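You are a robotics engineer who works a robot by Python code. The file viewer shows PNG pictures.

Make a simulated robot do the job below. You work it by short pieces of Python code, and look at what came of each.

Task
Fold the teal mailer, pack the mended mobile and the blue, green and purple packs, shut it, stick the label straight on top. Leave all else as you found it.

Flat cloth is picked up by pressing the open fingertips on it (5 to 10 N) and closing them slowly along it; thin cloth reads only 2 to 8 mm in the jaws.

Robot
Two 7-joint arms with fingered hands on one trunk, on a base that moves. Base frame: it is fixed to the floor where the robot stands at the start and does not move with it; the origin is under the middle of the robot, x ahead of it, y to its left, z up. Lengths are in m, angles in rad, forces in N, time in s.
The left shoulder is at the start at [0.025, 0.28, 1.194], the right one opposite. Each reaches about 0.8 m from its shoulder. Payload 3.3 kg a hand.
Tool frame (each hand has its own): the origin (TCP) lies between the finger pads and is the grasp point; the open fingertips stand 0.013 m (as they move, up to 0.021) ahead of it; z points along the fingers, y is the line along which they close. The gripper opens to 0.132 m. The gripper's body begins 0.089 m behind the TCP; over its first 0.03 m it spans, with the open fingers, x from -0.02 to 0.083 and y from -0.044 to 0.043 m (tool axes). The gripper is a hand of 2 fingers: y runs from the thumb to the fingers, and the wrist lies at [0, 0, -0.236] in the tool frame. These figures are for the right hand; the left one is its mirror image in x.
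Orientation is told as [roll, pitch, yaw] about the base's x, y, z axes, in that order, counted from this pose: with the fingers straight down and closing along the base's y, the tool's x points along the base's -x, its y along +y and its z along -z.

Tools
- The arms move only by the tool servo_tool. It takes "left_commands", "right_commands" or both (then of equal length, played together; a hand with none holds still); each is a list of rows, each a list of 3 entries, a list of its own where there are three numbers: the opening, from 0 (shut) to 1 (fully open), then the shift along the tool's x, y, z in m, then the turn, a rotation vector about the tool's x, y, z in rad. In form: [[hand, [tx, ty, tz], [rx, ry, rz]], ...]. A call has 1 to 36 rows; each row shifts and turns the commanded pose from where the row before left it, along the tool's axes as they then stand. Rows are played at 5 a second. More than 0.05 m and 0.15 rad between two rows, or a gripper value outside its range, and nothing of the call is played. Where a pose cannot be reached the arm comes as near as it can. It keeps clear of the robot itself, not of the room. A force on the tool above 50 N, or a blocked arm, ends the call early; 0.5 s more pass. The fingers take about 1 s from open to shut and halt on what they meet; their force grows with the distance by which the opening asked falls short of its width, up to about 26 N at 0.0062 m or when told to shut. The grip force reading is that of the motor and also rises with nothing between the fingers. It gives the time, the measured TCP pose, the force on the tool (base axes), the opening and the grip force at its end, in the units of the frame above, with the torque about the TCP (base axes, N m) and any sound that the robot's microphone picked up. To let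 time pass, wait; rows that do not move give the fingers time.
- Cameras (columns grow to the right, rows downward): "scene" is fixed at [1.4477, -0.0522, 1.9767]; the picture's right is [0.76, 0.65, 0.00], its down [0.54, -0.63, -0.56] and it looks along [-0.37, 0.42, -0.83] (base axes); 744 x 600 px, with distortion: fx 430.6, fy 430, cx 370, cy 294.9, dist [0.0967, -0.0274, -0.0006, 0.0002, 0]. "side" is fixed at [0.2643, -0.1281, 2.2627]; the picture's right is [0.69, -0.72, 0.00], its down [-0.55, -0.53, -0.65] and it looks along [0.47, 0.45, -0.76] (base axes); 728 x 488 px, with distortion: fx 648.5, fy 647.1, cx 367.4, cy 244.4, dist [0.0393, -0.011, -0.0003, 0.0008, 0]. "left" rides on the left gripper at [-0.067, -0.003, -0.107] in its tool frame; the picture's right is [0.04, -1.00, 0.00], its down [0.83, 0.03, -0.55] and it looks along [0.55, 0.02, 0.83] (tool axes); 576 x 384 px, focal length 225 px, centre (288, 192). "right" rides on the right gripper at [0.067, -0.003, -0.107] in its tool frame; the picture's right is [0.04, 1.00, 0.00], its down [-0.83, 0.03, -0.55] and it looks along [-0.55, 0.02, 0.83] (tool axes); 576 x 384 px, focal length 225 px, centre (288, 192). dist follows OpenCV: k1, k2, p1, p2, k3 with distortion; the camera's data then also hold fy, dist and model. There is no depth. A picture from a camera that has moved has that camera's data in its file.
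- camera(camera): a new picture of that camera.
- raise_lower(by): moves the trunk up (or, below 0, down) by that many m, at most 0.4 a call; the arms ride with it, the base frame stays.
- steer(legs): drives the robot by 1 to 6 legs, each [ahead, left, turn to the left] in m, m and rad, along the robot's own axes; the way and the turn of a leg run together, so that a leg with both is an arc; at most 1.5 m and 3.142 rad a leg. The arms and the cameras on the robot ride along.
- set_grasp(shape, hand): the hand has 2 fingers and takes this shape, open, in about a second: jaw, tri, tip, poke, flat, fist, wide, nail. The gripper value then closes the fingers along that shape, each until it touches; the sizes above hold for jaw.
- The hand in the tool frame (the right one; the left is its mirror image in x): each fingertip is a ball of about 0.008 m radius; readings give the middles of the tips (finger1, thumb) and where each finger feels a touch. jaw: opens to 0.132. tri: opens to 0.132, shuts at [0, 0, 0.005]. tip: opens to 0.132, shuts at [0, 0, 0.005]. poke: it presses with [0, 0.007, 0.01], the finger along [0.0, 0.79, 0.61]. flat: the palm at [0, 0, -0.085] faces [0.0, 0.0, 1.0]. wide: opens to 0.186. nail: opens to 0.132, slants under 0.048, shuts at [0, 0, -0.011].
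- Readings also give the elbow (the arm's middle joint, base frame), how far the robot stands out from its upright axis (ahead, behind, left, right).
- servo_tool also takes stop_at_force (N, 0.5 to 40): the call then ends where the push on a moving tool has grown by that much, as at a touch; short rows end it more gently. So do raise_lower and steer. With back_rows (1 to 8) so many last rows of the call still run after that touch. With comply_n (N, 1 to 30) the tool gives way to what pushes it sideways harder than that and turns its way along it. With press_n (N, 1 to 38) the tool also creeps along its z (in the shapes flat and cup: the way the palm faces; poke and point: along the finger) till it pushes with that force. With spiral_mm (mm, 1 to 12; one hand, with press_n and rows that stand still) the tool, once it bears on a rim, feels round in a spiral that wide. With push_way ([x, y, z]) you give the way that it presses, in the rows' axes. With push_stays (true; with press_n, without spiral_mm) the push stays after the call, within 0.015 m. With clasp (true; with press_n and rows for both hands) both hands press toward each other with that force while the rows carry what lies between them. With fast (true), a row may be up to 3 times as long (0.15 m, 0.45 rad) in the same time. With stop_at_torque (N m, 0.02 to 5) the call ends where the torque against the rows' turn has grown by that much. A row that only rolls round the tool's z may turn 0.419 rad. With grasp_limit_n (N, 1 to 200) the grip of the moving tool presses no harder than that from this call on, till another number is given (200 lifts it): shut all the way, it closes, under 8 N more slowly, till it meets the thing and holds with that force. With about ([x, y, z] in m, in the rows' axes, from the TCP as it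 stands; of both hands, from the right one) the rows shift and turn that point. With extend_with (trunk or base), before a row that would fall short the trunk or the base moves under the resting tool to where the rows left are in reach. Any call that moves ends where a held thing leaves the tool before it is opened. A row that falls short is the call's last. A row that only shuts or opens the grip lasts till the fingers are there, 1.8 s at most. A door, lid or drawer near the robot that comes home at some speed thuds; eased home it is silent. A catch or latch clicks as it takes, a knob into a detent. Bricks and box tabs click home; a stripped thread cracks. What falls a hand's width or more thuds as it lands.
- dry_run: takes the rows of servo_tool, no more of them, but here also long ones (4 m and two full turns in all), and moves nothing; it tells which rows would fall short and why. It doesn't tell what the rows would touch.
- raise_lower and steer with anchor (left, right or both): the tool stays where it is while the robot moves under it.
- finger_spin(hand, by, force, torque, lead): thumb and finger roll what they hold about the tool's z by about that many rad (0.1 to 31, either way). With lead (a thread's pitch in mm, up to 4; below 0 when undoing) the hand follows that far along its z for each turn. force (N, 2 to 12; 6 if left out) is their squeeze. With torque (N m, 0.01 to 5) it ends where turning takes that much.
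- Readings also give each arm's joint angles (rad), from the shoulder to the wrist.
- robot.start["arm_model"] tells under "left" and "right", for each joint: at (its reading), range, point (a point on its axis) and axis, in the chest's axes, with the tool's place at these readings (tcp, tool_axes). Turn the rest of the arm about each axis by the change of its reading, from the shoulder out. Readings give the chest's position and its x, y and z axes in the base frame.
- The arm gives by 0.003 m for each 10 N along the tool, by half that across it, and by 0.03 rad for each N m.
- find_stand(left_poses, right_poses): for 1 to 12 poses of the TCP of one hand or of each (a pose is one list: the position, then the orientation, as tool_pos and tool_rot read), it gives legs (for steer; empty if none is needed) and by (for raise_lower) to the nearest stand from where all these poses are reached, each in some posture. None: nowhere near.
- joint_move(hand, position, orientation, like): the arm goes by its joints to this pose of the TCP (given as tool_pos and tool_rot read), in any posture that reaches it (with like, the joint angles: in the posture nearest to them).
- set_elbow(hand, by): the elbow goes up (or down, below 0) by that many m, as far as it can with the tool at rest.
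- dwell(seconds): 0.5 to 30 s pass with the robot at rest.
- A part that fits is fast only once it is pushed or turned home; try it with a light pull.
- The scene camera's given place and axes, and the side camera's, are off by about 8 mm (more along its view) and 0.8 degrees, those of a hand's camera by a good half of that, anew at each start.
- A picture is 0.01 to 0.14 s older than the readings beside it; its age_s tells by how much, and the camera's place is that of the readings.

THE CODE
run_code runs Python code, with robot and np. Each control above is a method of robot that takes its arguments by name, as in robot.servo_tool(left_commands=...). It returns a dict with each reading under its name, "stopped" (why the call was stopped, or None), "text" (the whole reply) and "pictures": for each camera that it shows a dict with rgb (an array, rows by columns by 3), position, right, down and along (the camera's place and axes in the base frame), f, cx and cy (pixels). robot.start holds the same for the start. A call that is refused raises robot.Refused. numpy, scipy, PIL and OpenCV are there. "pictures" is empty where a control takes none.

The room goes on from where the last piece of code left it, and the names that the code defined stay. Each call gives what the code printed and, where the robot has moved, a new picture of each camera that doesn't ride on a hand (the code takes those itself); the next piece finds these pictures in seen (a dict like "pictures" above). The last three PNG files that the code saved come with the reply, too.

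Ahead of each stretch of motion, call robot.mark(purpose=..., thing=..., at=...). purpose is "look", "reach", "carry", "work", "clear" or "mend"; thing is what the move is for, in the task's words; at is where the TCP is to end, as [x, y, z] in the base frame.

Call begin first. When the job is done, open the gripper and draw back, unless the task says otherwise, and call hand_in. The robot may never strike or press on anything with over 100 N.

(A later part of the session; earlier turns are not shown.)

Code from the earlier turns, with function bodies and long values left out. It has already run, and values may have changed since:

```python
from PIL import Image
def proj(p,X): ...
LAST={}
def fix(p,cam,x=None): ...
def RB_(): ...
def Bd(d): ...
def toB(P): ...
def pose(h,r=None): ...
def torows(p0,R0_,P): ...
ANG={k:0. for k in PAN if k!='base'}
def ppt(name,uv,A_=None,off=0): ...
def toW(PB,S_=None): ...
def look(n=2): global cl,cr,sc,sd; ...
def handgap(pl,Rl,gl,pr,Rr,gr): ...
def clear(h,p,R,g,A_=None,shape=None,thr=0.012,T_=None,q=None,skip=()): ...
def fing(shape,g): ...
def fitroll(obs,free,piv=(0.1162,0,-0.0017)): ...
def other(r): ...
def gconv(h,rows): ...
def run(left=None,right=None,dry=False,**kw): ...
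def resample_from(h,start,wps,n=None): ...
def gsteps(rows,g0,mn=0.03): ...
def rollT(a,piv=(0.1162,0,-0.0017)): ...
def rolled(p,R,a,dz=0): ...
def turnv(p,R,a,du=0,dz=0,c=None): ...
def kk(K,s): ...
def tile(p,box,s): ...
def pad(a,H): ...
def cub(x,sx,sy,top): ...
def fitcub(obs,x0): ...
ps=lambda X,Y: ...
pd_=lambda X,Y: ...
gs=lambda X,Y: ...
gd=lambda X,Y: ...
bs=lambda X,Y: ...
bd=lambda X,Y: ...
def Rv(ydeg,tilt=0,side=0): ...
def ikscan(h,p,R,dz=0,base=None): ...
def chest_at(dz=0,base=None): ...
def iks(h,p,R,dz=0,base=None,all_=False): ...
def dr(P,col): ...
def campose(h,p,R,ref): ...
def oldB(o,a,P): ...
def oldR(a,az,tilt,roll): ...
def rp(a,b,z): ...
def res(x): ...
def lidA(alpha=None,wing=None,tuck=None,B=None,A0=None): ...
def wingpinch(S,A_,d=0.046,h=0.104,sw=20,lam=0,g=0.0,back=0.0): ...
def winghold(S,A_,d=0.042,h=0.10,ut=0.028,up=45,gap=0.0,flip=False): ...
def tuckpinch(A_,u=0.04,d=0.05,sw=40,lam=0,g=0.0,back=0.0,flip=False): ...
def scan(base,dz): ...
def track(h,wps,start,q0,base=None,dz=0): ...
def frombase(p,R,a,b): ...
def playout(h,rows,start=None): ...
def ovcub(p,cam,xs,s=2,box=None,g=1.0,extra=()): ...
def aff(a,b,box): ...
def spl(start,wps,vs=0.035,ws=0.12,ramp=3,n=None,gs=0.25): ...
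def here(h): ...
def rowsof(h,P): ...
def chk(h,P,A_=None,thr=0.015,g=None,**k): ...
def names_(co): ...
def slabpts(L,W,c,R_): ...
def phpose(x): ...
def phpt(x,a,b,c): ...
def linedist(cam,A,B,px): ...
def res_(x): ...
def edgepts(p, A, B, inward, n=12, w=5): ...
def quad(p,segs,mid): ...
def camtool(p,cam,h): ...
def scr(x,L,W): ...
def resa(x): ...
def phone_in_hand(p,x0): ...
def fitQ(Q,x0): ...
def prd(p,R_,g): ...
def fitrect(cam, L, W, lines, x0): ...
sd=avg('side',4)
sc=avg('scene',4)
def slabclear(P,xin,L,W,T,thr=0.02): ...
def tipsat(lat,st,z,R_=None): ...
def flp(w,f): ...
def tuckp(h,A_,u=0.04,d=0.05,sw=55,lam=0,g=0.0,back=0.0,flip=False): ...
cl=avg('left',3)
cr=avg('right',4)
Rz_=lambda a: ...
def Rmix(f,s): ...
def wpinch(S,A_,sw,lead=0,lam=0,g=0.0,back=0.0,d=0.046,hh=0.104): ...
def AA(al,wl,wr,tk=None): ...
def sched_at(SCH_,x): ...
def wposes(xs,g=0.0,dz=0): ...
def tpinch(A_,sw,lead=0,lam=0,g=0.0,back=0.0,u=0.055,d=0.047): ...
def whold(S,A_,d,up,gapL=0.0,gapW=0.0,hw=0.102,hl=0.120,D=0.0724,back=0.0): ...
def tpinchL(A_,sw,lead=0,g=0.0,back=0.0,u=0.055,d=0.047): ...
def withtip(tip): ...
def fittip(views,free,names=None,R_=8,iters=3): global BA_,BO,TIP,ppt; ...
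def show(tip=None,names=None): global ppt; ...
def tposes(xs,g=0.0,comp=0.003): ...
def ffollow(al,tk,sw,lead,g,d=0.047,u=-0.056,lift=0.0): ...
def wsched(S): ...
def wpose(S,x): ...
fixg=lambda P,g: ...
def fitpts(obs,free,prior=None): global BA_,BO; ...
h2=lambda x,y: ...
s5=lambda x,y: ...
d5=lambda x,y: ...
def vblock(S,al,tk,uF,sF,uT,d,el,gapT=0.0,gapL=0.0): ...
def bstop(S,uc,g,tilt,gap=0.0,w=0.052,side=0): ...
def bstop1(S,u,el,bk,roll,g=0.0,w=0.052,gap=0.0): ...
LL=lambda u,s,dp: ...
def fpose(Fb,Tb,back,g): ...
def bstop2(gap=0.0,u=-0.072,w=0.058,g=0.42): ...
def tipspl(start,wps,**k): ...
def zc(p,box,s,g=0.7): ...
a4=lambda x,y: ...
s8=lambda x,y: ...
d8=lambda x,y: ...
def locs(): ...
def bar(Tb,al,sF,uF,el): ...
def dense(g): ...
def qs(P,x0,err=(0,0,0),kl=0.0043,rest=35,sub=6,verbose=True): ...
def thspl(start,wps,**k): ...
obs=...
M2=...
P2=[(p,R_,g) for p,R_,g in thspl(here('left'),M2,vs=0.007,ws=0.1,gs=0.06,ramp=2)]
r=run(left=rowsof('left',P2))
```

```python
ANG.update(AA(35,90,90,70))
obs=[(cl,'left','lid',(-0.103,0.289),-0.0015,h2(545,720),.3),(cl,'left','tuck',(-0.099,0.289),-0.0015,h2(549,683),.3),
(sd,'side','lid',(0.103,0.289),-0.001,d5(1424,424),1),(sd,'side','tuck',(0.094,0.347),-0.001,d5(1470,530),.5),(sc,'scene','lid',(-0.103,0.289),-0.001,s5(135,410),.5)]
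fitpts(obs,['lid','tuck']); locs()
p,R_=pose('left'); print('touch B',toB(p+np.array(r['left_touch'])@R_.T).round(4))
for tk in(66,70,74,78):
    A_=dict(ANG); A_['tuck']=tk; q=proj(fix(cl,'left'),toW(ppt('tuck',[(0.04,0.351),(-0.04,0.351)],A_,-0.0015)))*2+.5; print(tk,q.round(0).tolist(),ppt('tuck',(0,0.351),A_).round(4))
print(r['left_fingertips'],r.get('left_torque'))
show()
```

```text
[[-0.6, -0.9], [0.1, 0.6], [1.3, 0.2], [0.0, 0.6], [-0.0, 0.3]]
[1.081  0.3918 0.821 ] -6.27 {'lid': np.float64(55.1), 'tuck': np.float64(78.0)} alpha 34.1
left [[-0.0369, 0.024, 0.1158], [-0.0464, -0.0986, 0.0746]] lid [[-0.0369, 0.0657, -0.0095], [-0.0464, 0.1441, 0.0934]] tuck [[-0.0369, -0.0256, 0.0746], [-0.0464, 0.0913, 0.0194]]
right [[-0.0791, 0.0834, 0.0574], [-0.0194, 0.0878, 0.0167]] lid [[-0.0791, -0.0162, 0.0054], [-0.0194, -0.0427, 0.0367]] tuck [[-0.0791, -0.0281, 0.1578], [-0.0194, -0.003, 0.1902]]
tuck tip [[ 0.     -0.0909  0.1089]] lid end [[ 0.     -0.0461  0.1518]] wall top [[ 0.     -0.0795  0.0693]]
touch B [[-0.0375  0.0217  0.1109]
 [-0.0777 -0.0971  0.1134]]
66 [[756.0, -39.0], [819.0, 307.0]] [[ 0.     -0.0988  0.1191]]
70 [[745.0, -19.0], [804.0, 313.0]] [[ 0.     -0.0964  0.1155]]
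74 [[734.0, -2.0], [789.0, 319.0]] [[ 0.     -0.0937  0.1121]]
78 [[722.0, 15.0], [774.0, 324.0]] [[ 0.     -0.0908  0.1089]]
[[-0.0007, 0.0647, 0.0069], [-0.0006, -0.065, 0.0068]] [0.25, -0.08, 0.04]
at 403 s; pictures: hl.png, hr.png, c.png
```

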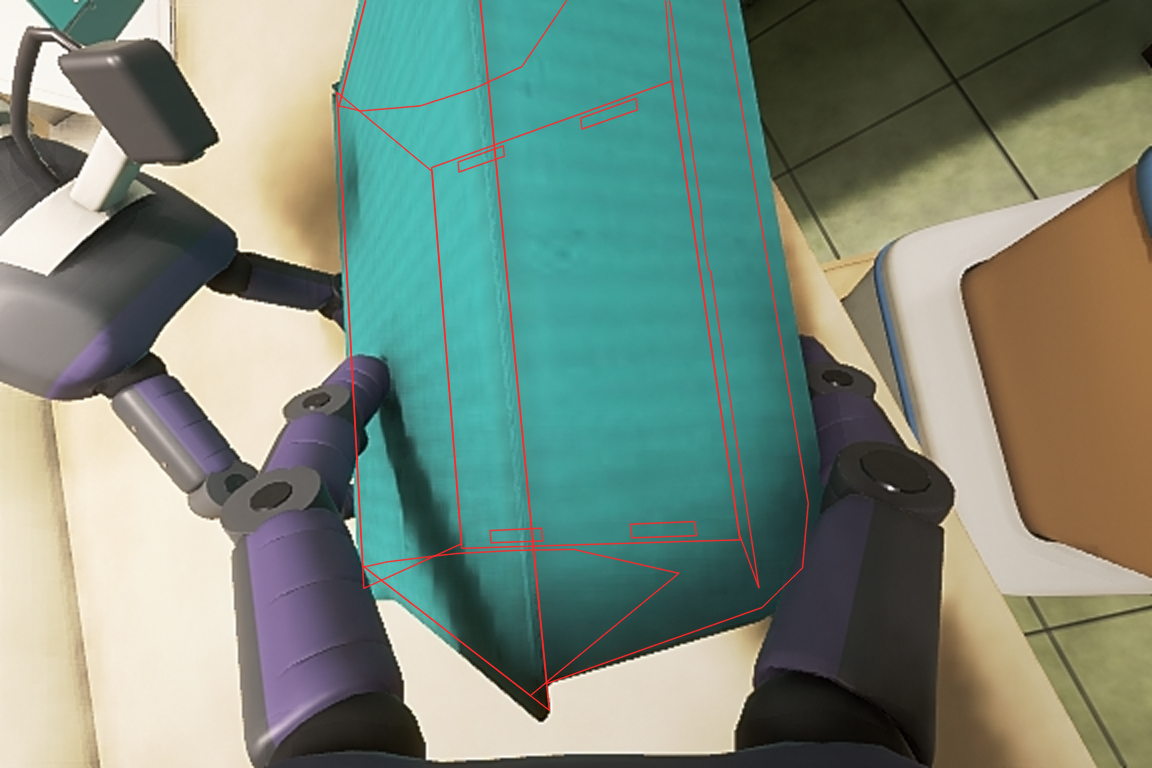

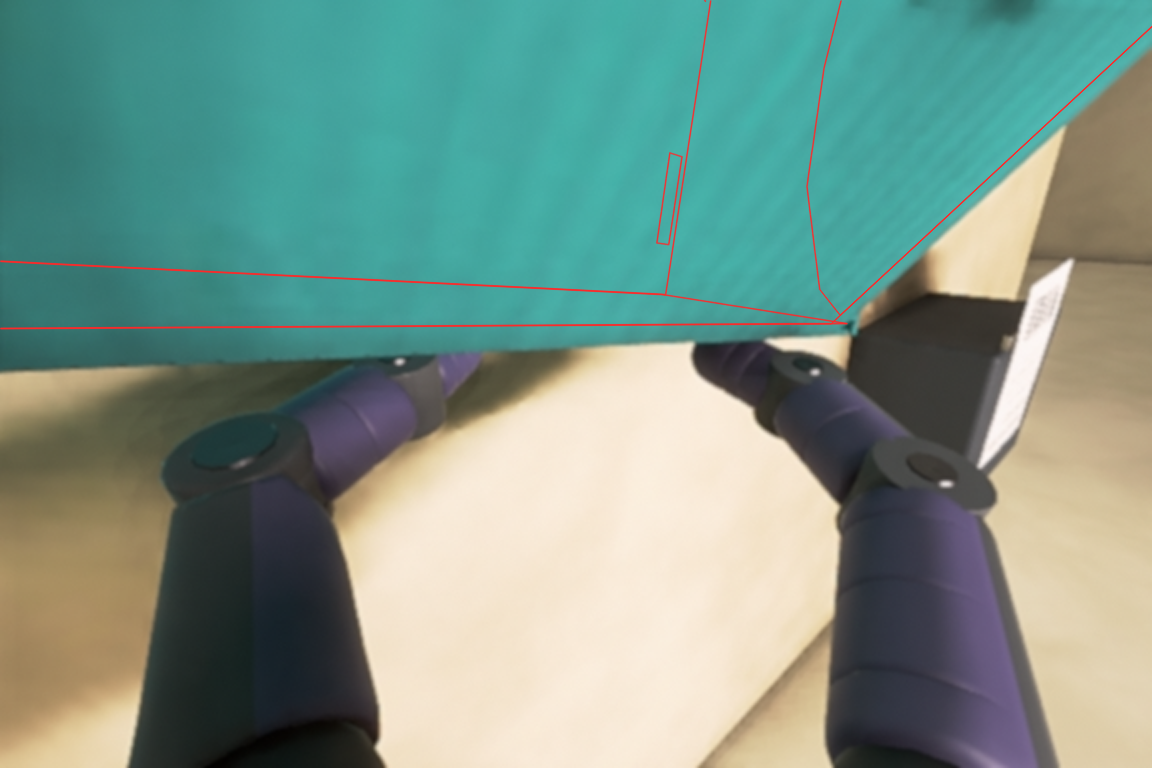

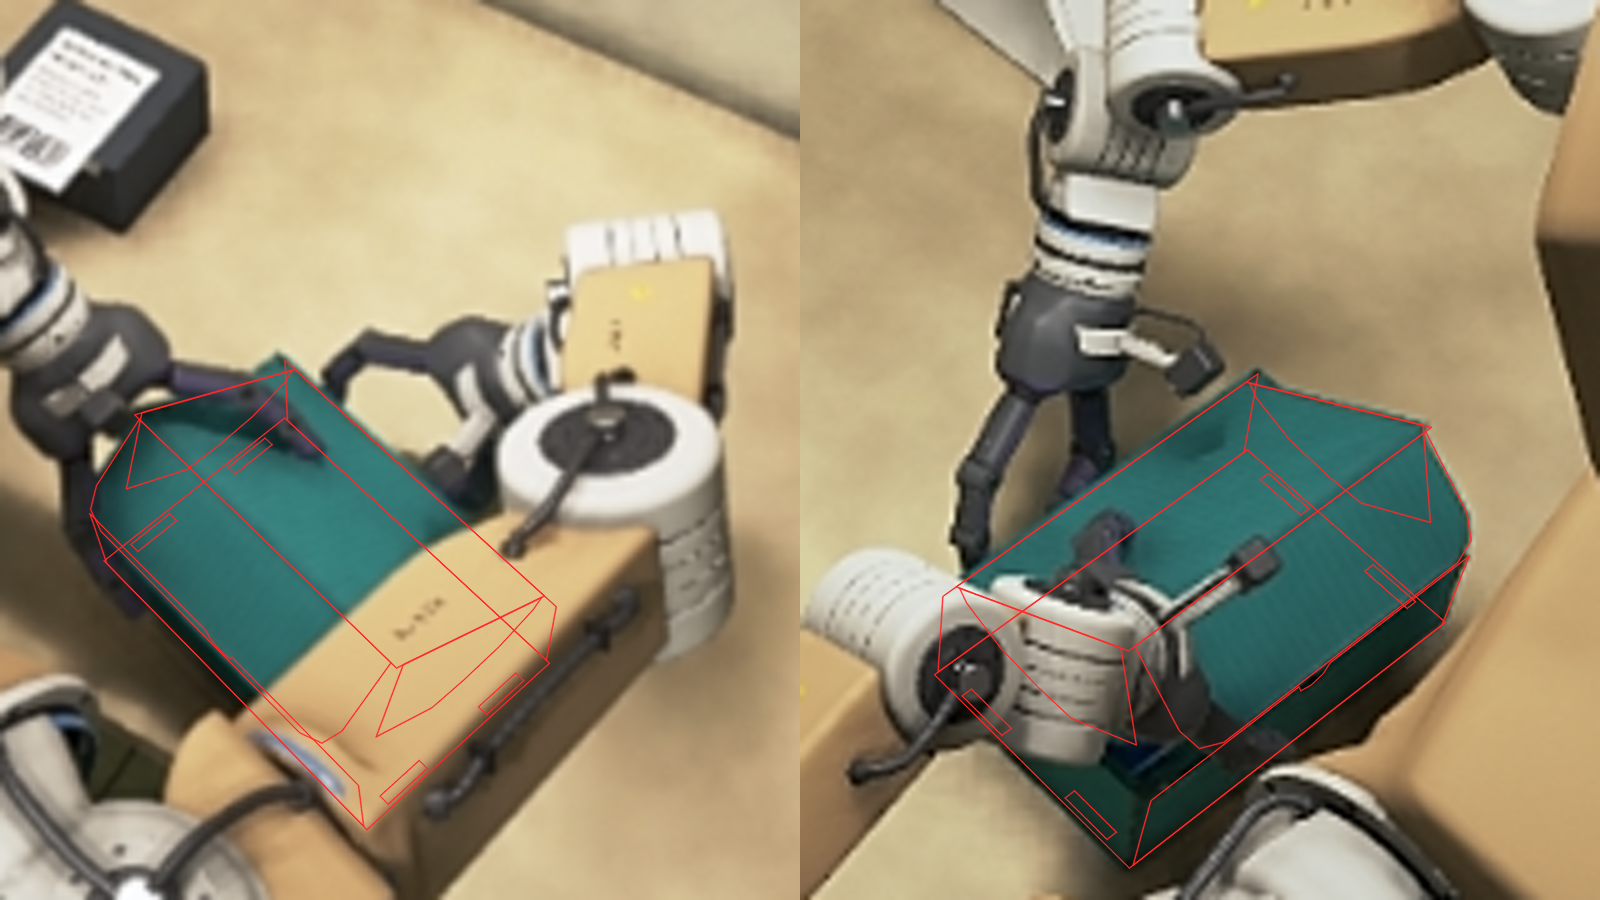

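```python
ANG['tuck']=73
pL,RL=pose('left')
M2=[bar((-0.046,-0.090,0.080),35,0.062,-0.030,50),bar((-0.046,-0.082,0.084),34.5,0.060,-0.025,50),bar((-0.046,-0.074,0.085),32,0.060,-0.023,50)]
P2=thspl(here('left'),M2,vs=0.005,ws=0.06,gs=0.04,ramp=2); print(len(P2),[round(w[2],2) for w in P2])
for p,R_,g in P2:
    F_=fing('jaw',g); Rb=RB_().T@R_; J=[toB(p)+Rb@np.array([0,-y,z]) for y,z in F_]
    print(J[0].round(4),toB(p+R_@np.array([0,(0.008+0.066*g),0.005])).round(4),[round(np.degrees(np.arctan2(-(b-a)[1],(b-a)[2]))) for a,b in zip(J[:2],J[1:3])],handgap(p,R_,g,*here('right')))
chk('left',P2,AA(33,90,90,100),thr=0.005,skip=('tuck','lid'))
track('left',M2,pose('left'),LAST['left_joint angles'])
r=run(left=rowsof('left',P2))
print(r.get('left_touch'),r.get('right_touch'),other(r),r.get('left_torque'),(RB_().T@np.array(r['right_force'])).round(1))
V=look(3); ANG.update(AA(33,90,90,99)); locs(); show()
```

```text
7 [0.83, 0.83, 0.8, 0.8, 0.73, 0.68, 0.68]
[-0.0472 -0.0954  0.0771] [-0.0362  0.0242  0.1159] [3, 6] ('ftip', 'cam', 46)
[-0.0462 -0.0916  0.0791] [-0.0314  0.0284  0.1153] [0, 3] ('ftip', 'cam', 41)
[-0.0459 -0.0877  0.0813] [-0.0284  0.028   0.114 ] [0, 4] ('ftip', 'cam', 39)
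[-0.046  -0.0839  0.0834] [-0.0255  0.0319  0.1143] [-2, 2] ('ftip', 'cam', 35)
[-0.046  -0.0796  0.0845] [-0.0244  0.0283  0.1123] [1, 5] ('ftip', 'cam', 36)
[-0.046  -0.0758  0.0849] [-0.0239  0.0251  0.1108] [3, 8] ('ftip', 'cam', 38)
[-0.046 -0.074  0.085] [-0.0231  0.0267  0.1107] [3, 8] ('ftip', 'cam', 36)
2 [-0.04  -0.03   0.102] {'ttip-F': 4}
3 [-0.039 -0.026  0.103] {'ttip-F': 5}
maxerr 0.0 minmargin 0.49 end [1.13, 0.36, -1.47, 1.91, -0.93, -0.35, 2.5] maxstep 0.1
t 404.8 stopped: None {'left_touch': [[0.0009, 0.0524, 0.008], [0.0006, -0.0479, -0.03]], 'right_touch': [[0.007, 0.0358, 0.0081], None], "left joints allow a turn about the tool's z of": [5.934, -0.524]}
  left tcpB [-0.0391 -0.0208  0.1058] zB [ 0.63  0.09 -0.77] F_B [-2.8  0.6 12. ] gap 0.0985 gf 18.4 tipsB [[-0.0237, 0.0322, 0.1162], [-0.0443, -0.0675, 0.0867]] q [1.05, 0.36, -1.37, 1.93, -1.0, -0.42, 2.47]
[[0.0009, 0.0524, 0.008], [0.0006, -0.0479, -0.03]] [[0.007, 0.0358, 0.0081], None] [] [1.04, -0.55, 0.39] [0.3 0.4 0.6]
left [[-0.0237, 0.0322, 0.1162], [-0.0443, -0.0675, 0.0867]] lid [[-0.0237, 0.0589, -0.0156], [-0.0443, 0.1264, 0.0634]] tuck [[-0.0237, -0.0021, 0.0865], [-0.0443, 0.0654, 0.0074]]
right [[-0.0794, 0.0835, 0.0587], [-0.0197, 0.0878, 0.018]] lid [[-0.0794, -0.0155, 0.0046], [-0.0197, -0.0413, 0.0364]] tuck [[-0.0794, 0.0295, 0.1568], [-0.0197, 0.065, 0.1773]]
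tuck tip [[ 0.     -0.0729  0.0928]] lid end [[ 0.     -0.0477  0.1494]] wall top [[ 0.     -0.0795  0.0693]]
at 405 s; pictures: scene, side, hl.png, hr.png, c.png
```

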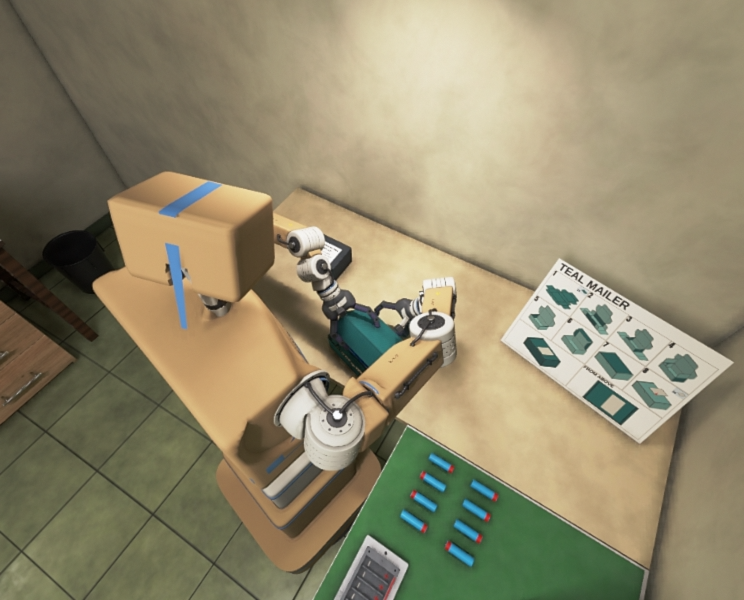

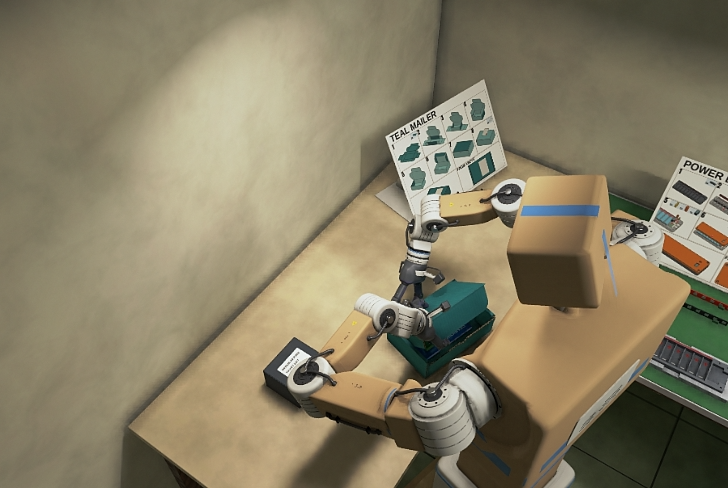

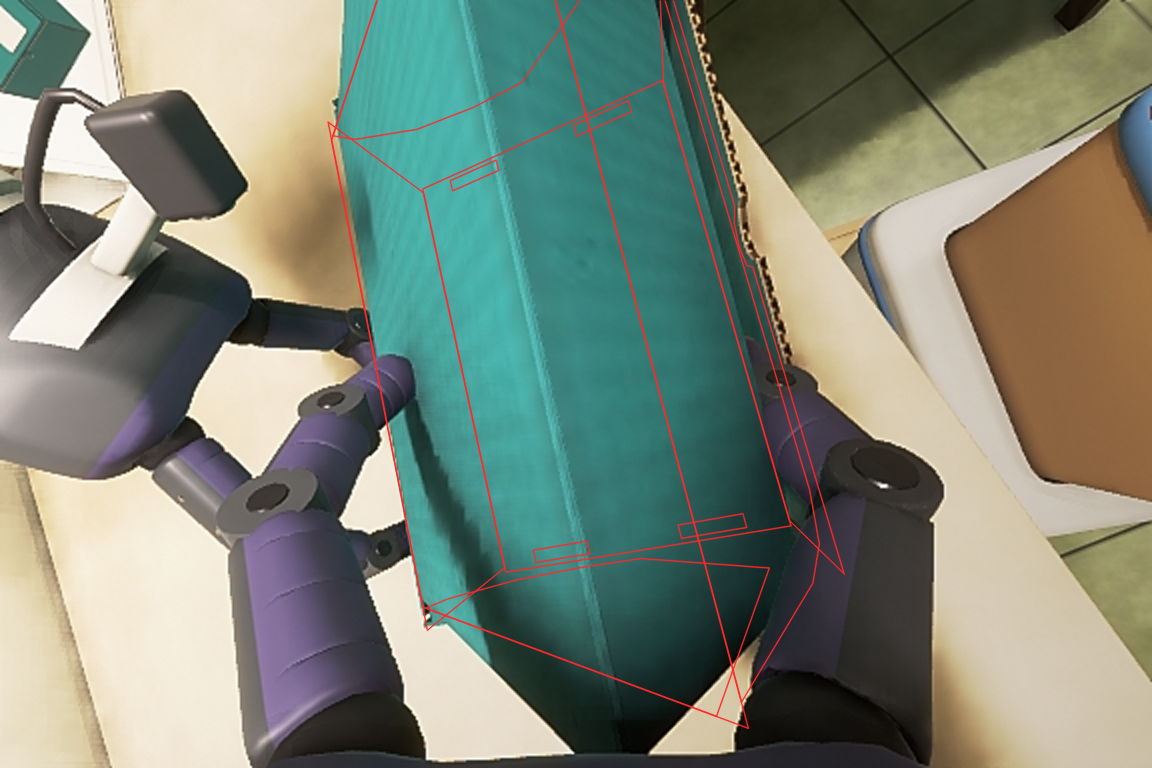

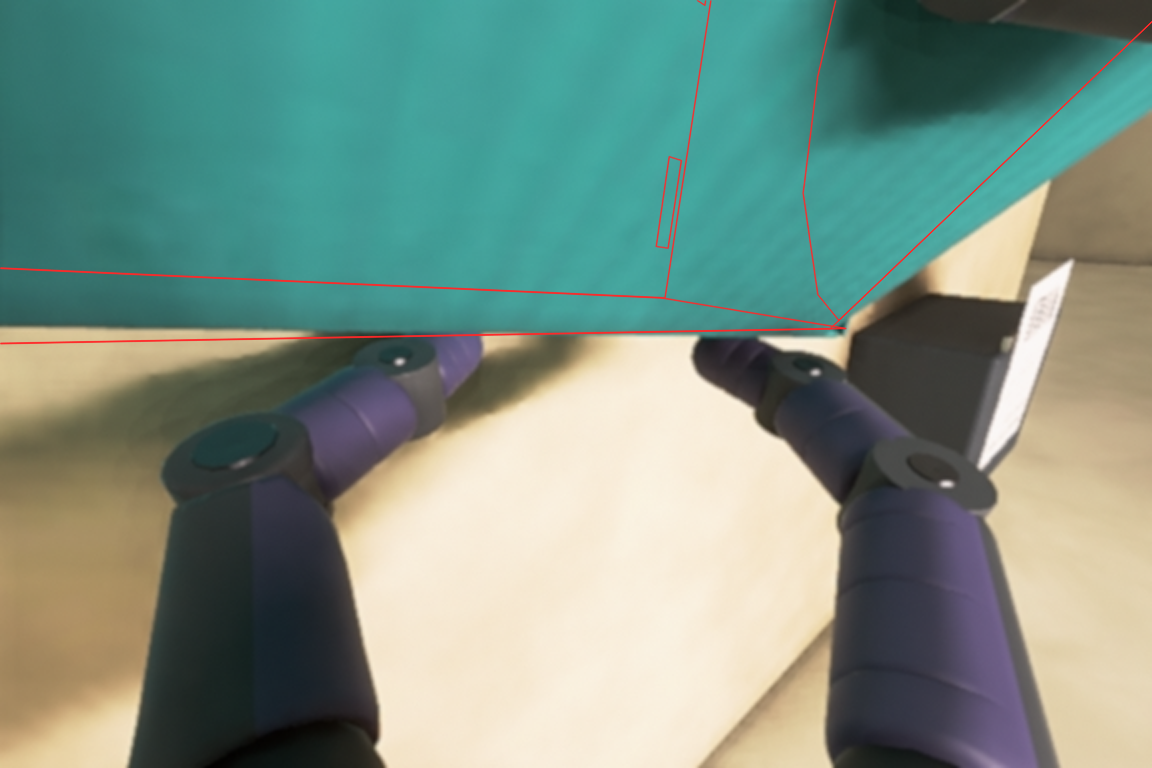

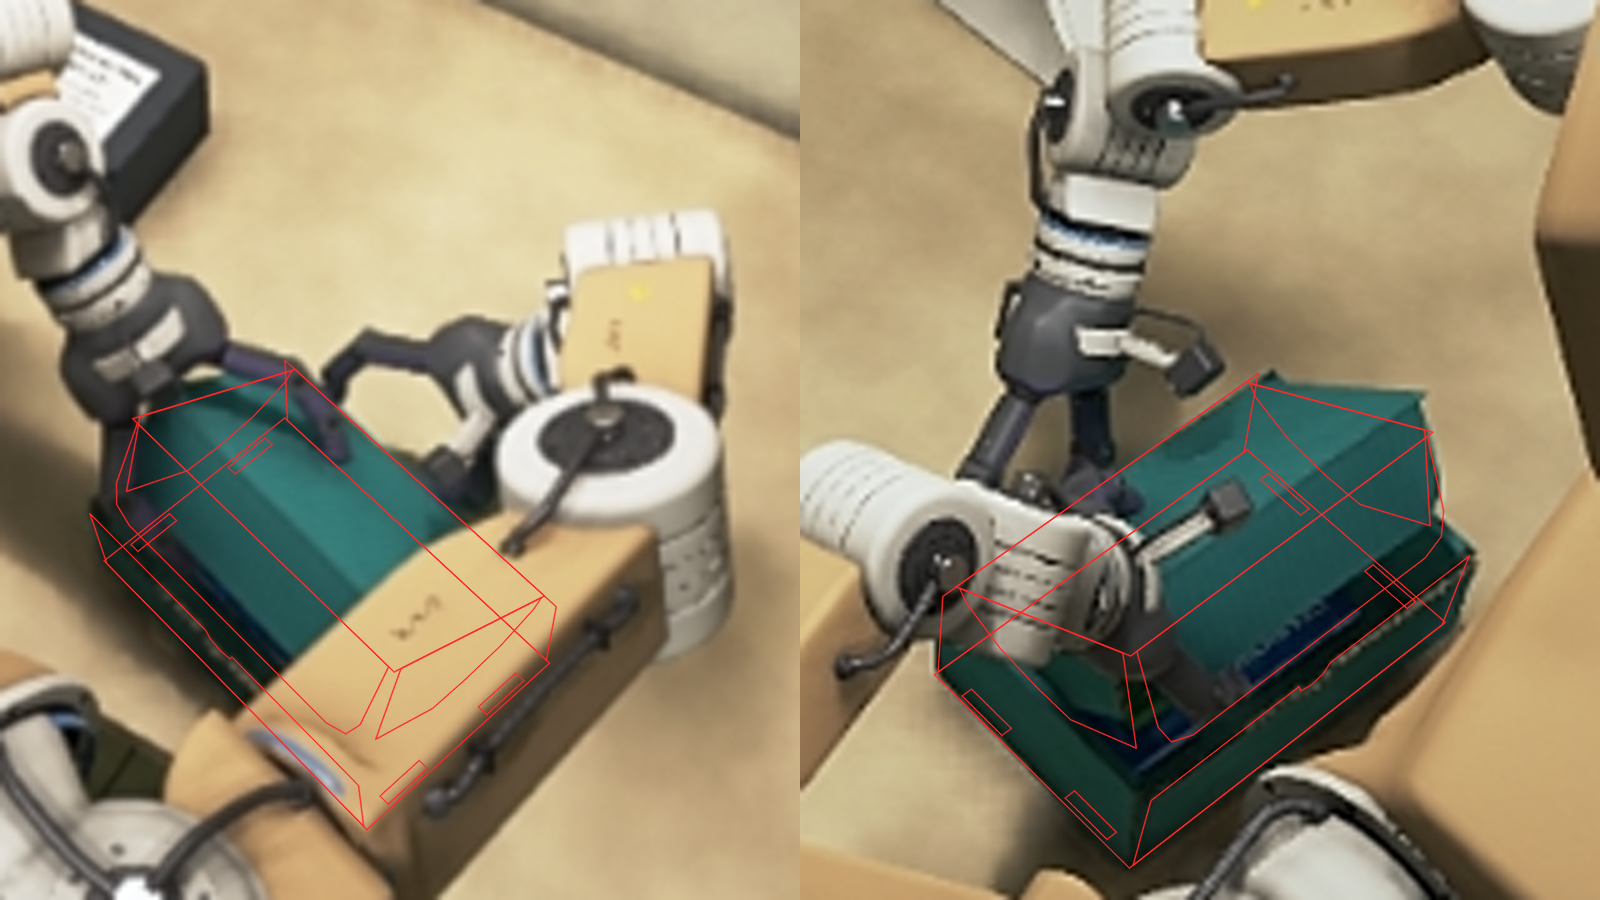

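```python
ANG.update(AA(42,90,90,102))
Image.fromarray(np.hstack([zc(sc,(315,290,395,400),8),zc(sd,(410,270,505,380),8)])).save('b.png')
obs=[(cl,'left','B',(0.112,0.145),-0.001,h2(334,100),.5),(cl,'left','B',(-0.112,0.145),-0.001,h2(426,624),.5),(cl,'left','F',(0.011,-0.1435),-0.0008,h2(743,200),.5),(cl,'left','F',(-0.011,-0.1435),-0.0008,h2(760,260),.5),
(cr,'right','B',(-0.112,0.145),-0.0017,h2(843,335),.5),
(sd,'side','lid',(0.103,0.289),-0.001,d5(1424,394),1),(sd,'side','B',(0.112,0.145),-0.001,d5(1271,370),1),(sd,'side','base',(-0.1162,-0.0745),-0.001,d5(1134,868),1),(sd,'side','F',(0.112,-0.1435),-0.001,d5(1476,556),1),(sd,'side','tuck',(0.081,0.351),-0.001,d5(1412,548),.5),(cl,'left','lid',(-0.03,0.289),-0.001,h2(555,440),.0)]
fitpts(obs,['x','y','yaw','B','lid','tuck']); locs()
p,R_=pose('left'); print('touch B',toB(p+np.array(r['left_touch'])@R_.T).round(4))
show()
```

```text
[[-0.4, 2.7], [-0.4, -1.0], [-0.1, -0.2], [-0.1, 0.2], [-1.2, -0.9], [0.4, 0.2], [-0.7, 0.8], [-1.0, 0.4], [0.3, 1.0], [0.5, -2.9], [-0.0, -0.0]]
[1.0833 0.3895 0.821 ] -7.26 {'B': np.float64(91.3), 'lid': np.float64(46.8), 'tuck': np.float64(108.2)} alpha 41.9
left [[-0.0267, 0.0338, 0.1162], [-0.0457, -0.0662, 0.0867]] lid [[-0.0267, 0.0589, -0.0078], [-0.0457, 0.1137, 0.0809]] tuck [[-0.0267, 0.0191, 0.0833], [-0.0457, 0.0864, 0.0035]]
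right [[-0.0833, 0.0842, 0.0587], [-0.0237, 0.0895, 0.018]] lid [[-0.0833, -0.0169, 0.0013], [-0.0237, -0.0481, 0.028]] tuck [[-0.0833, 0.0515, 0.1525], [-0.0237, 0.0866, 0.1738]]
tuck tip [[ 0.     -0.0597  0.1104]] lid end [[ 0.     -0.0347  0.1672]] wall top [[ 0.     -0.0795  0.0693]]
touch B [[-0.0273  0.0311  0.1133]
 [-0.0693 -0.0675  0.1156]]
at 405 s; pictures: hl.png, hr.png, c.png
```

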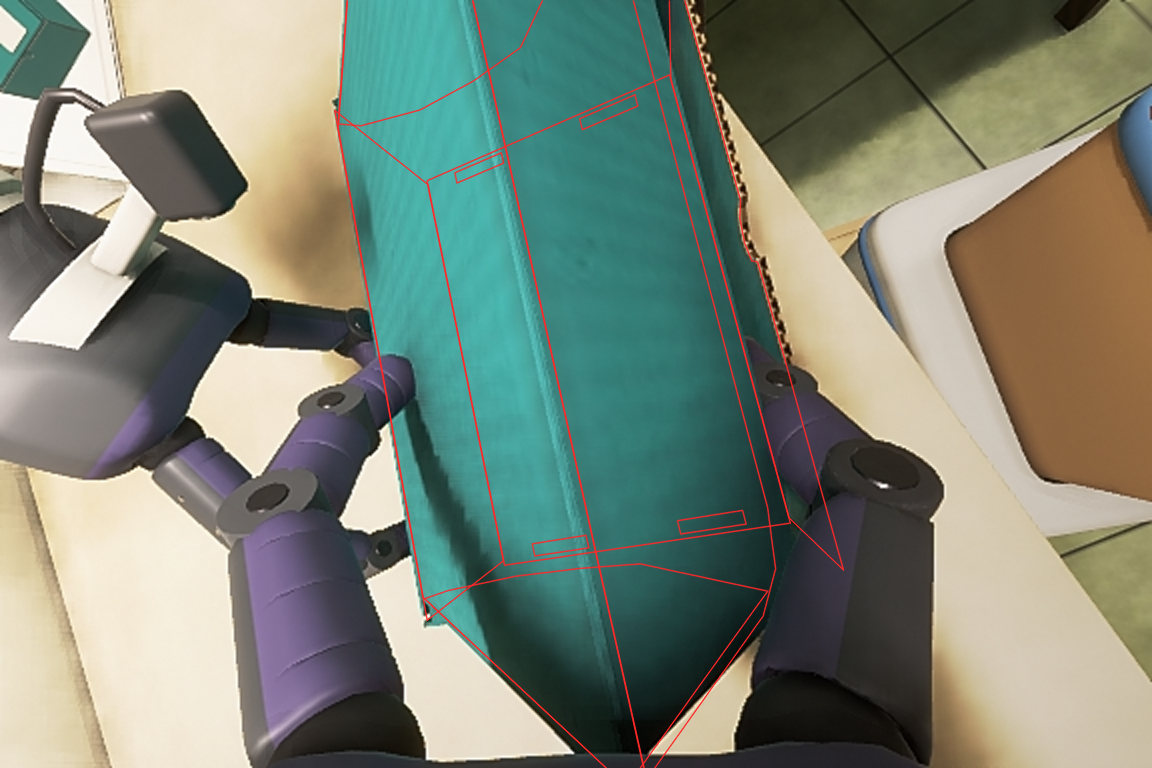

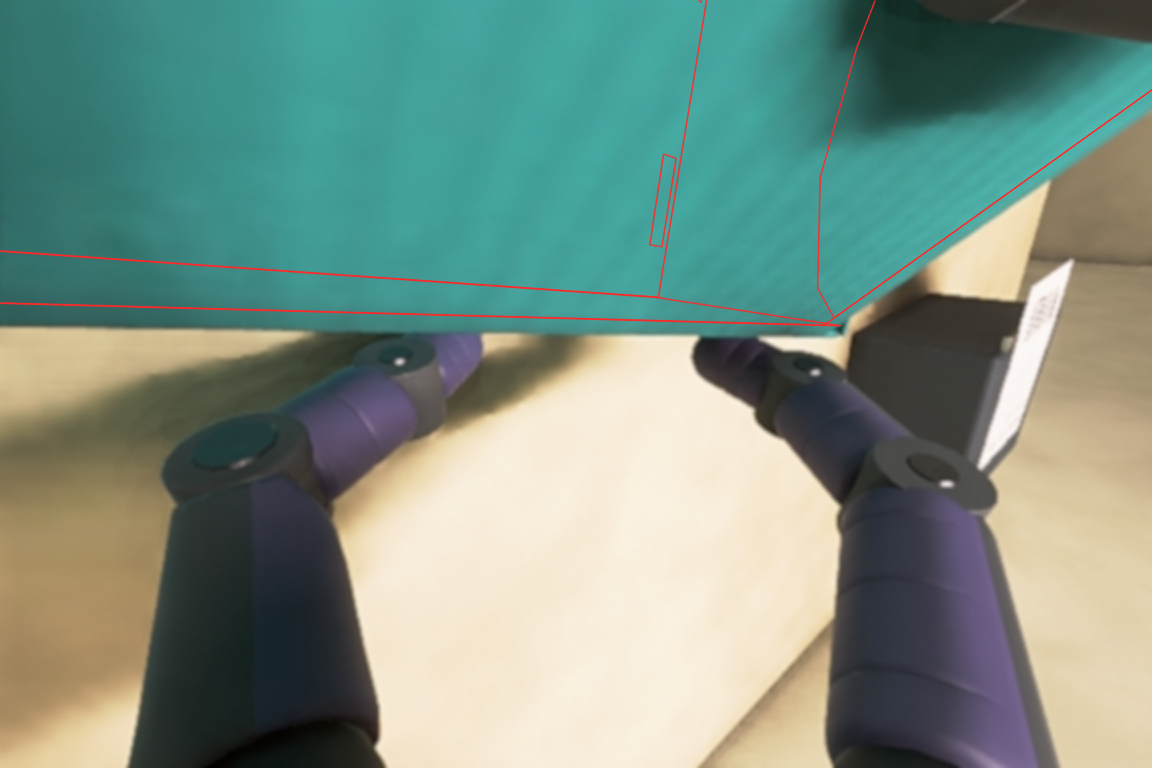

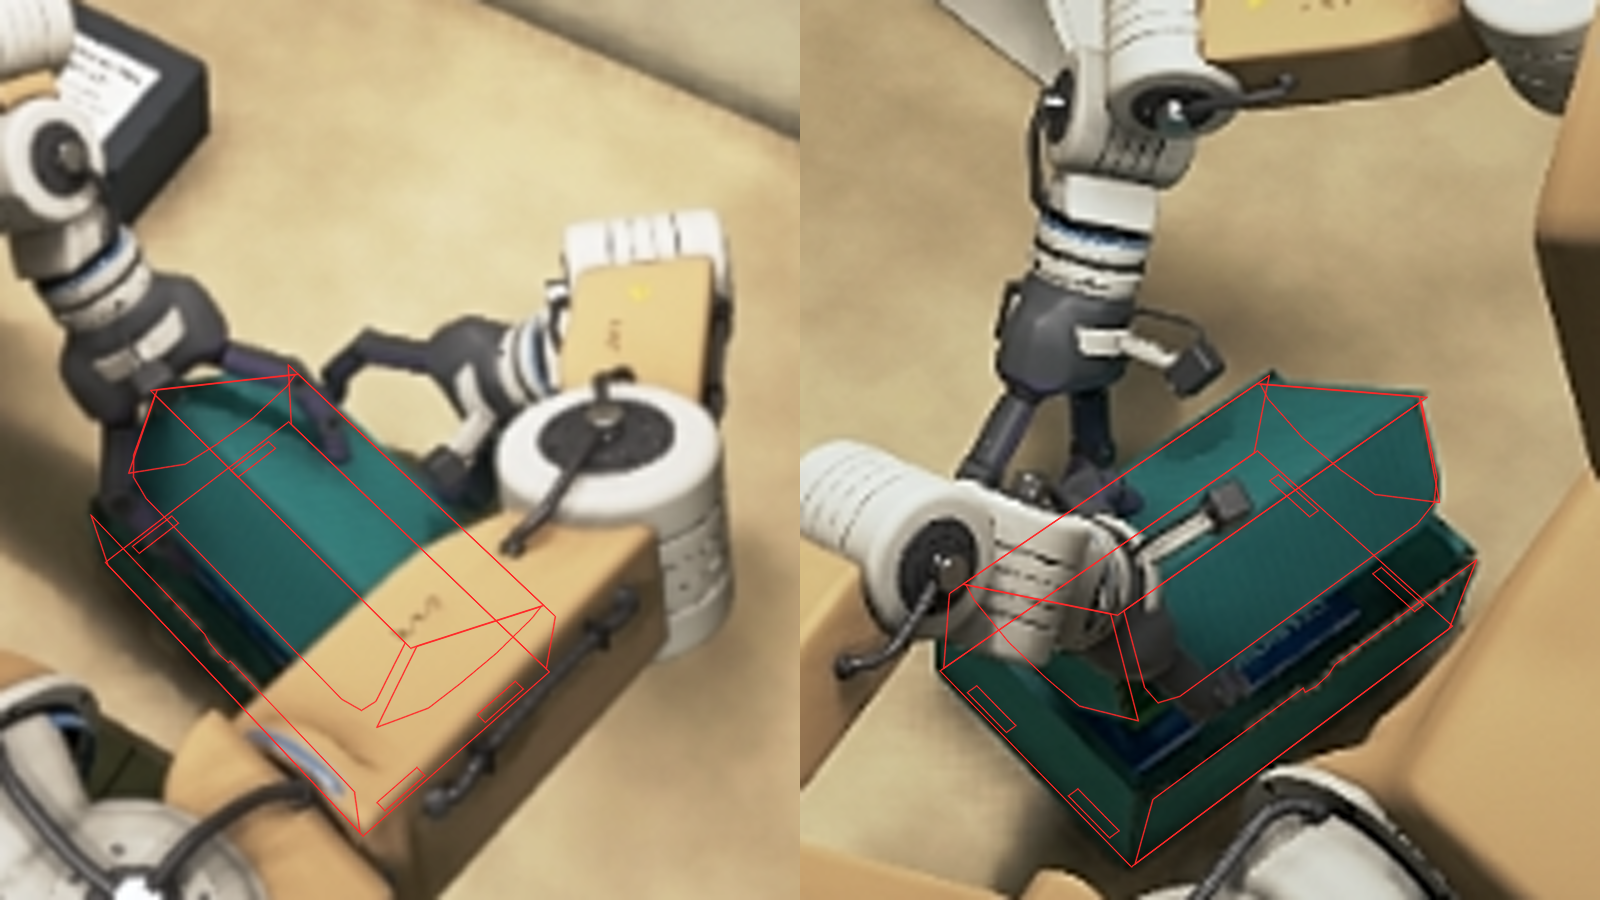

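```python
ANG1=dict(ANG); ANG1['B']=91.0
cmdL=P2[-1]
M3=[bar((-0.047,-0.0765,0.085),32,0.060,-0.026,50),bar((-0.047,-0.0765,0.085),25,0.061,-0.026,50),bar((-0.047,-0.076,0.085),17,0.063,-0.026,50)]
print([round(w[2],3) for w in M3],cmdL[2])
P3=thspl(cmdL,M3,vs=0.004,ws=0.025,gs=0.04,ramp=2); print(len(P3),[round(w[2],2) for w in P3])
off_t=lambda g:np.array([0,-(0.009+0.066*g),0.005])
gl=[0.715,0.715,0.715,0.68,0.68,0.645,0.645,0.61,0.61]
gl=(gl+[0.61]*9)[:len(P3)]; gl[-1]=0.61
P3=[(p+R_@off_t(g)-R_@off_t(g2),R_,g2) for (p,R_,g),g2 in zip(P3,gl)]
for p,R_,g in P3: print(toB(p+R_@off_t(g)).round(4),toB(p+R_@np.array([0,(0.008+0.066*g),0.005])).round(4),g)
```

```text
[0.694, 0.646, 0.588] 0.6814587287647302
7 [0.68, 0.68, 0.68, 0.64, 0.64, 0.59, 0.59]
[-0.0472 -0.0749  0.0849] [-0.0253  0.031   0.1117] 0.715
[-0.0471 -0.077   0.0849] [-0.0253  0.0292  0.1106] 0.715
[-0.0471 -0.077   0.0849] [-0.0247  0.0295  0.1085] 0.715
[-0.0471 -0.077   0.0849] [-0.025   0.0254  0.1054] 0.68
[-0.0471 -0.0768  0.0849] [-0.0243  0.0258  0.1033] 0.68
[-0.0471 -0.0766  0.0849] [-0.0247  0.0218  0.1005] 0.645
[-0.0471 -0.0765  0.0849] [-0.0255  0.0176  0.0988] 0.61
at 405 s; pictures: none, as the robot has not moved
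```

```python
robot.mark(purpose='work',thing="teal mailer's lid and tuck flap",at=P3[-1][0].tolist())
r=run(left=torows(*cmdL[:2],P3),stop_at_force=10)
print(r.get('left_touch'),r.get('right_touch'),other(r),r.get('left_torque'),(RB_().T@np.array(r['right_force'])).round(1))
V=look(3); ANG.update(AA(20,90,90,99)); locs(); show()
```

```text
t 408.2 stopped: None {'left_touch': [[0.0022, 0.0468, 0.0074], [-0.0019, -0.0385, -0.0208]], "left joints allow a turn about the tool's z of": [5.934, -0.524]}
  left tcpB [-0.0388 -0.0242  0.0994] zB [ 0.62  0.   -0.79] F_B [ 0.9  4.  10.7] gap 0.0733 gf 11.7 tipsB [[-0.0243, 0.0252, 0.1049], [-0.0446, -0.0601, 0.0899]] q [1.07, 0.33, -1.35, 1.83, -1.04, -0.29, 2.48]
[[0.0022, 0.0468, 0.0074], [-0.0019, -0.0385, -0.0208]] None [] [0.91, -0.24, 0.17] [ 0.1 -0.6  0.3]
left [[-0.0243, 0.0252, 0.1049], [-0.0446, -0.0601, 0.0899]] lid [[-0.0243, 0.0563, -0.0156], [-0.0446, 0.1313, 0.0277]] tuck [[-0.0243, -0.0017, 0.0891], [-0.0446, 0.0294, 0.0082]]
right [[-0.0829, 0.0844, 0.0588], [-0.0233, 0.0898, 0.0181]] lid [[-0.0829, -0.0151, 0.0074], [-0.0233, -0.0341, 0.0439]] tuck [[-0.0829, 0.0322, 0.156], [-0.0233, 0.0712, 0.1691]]
tuck tip [[ 0.     -0.0744  0.0594]] lid end [[ 0.     -0.0626  0.1202]] wall top [[ 0.     -0.0795  0.0693]]
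at 408 s; pictures: scene, side, hl.png, hr.png, c.png
```

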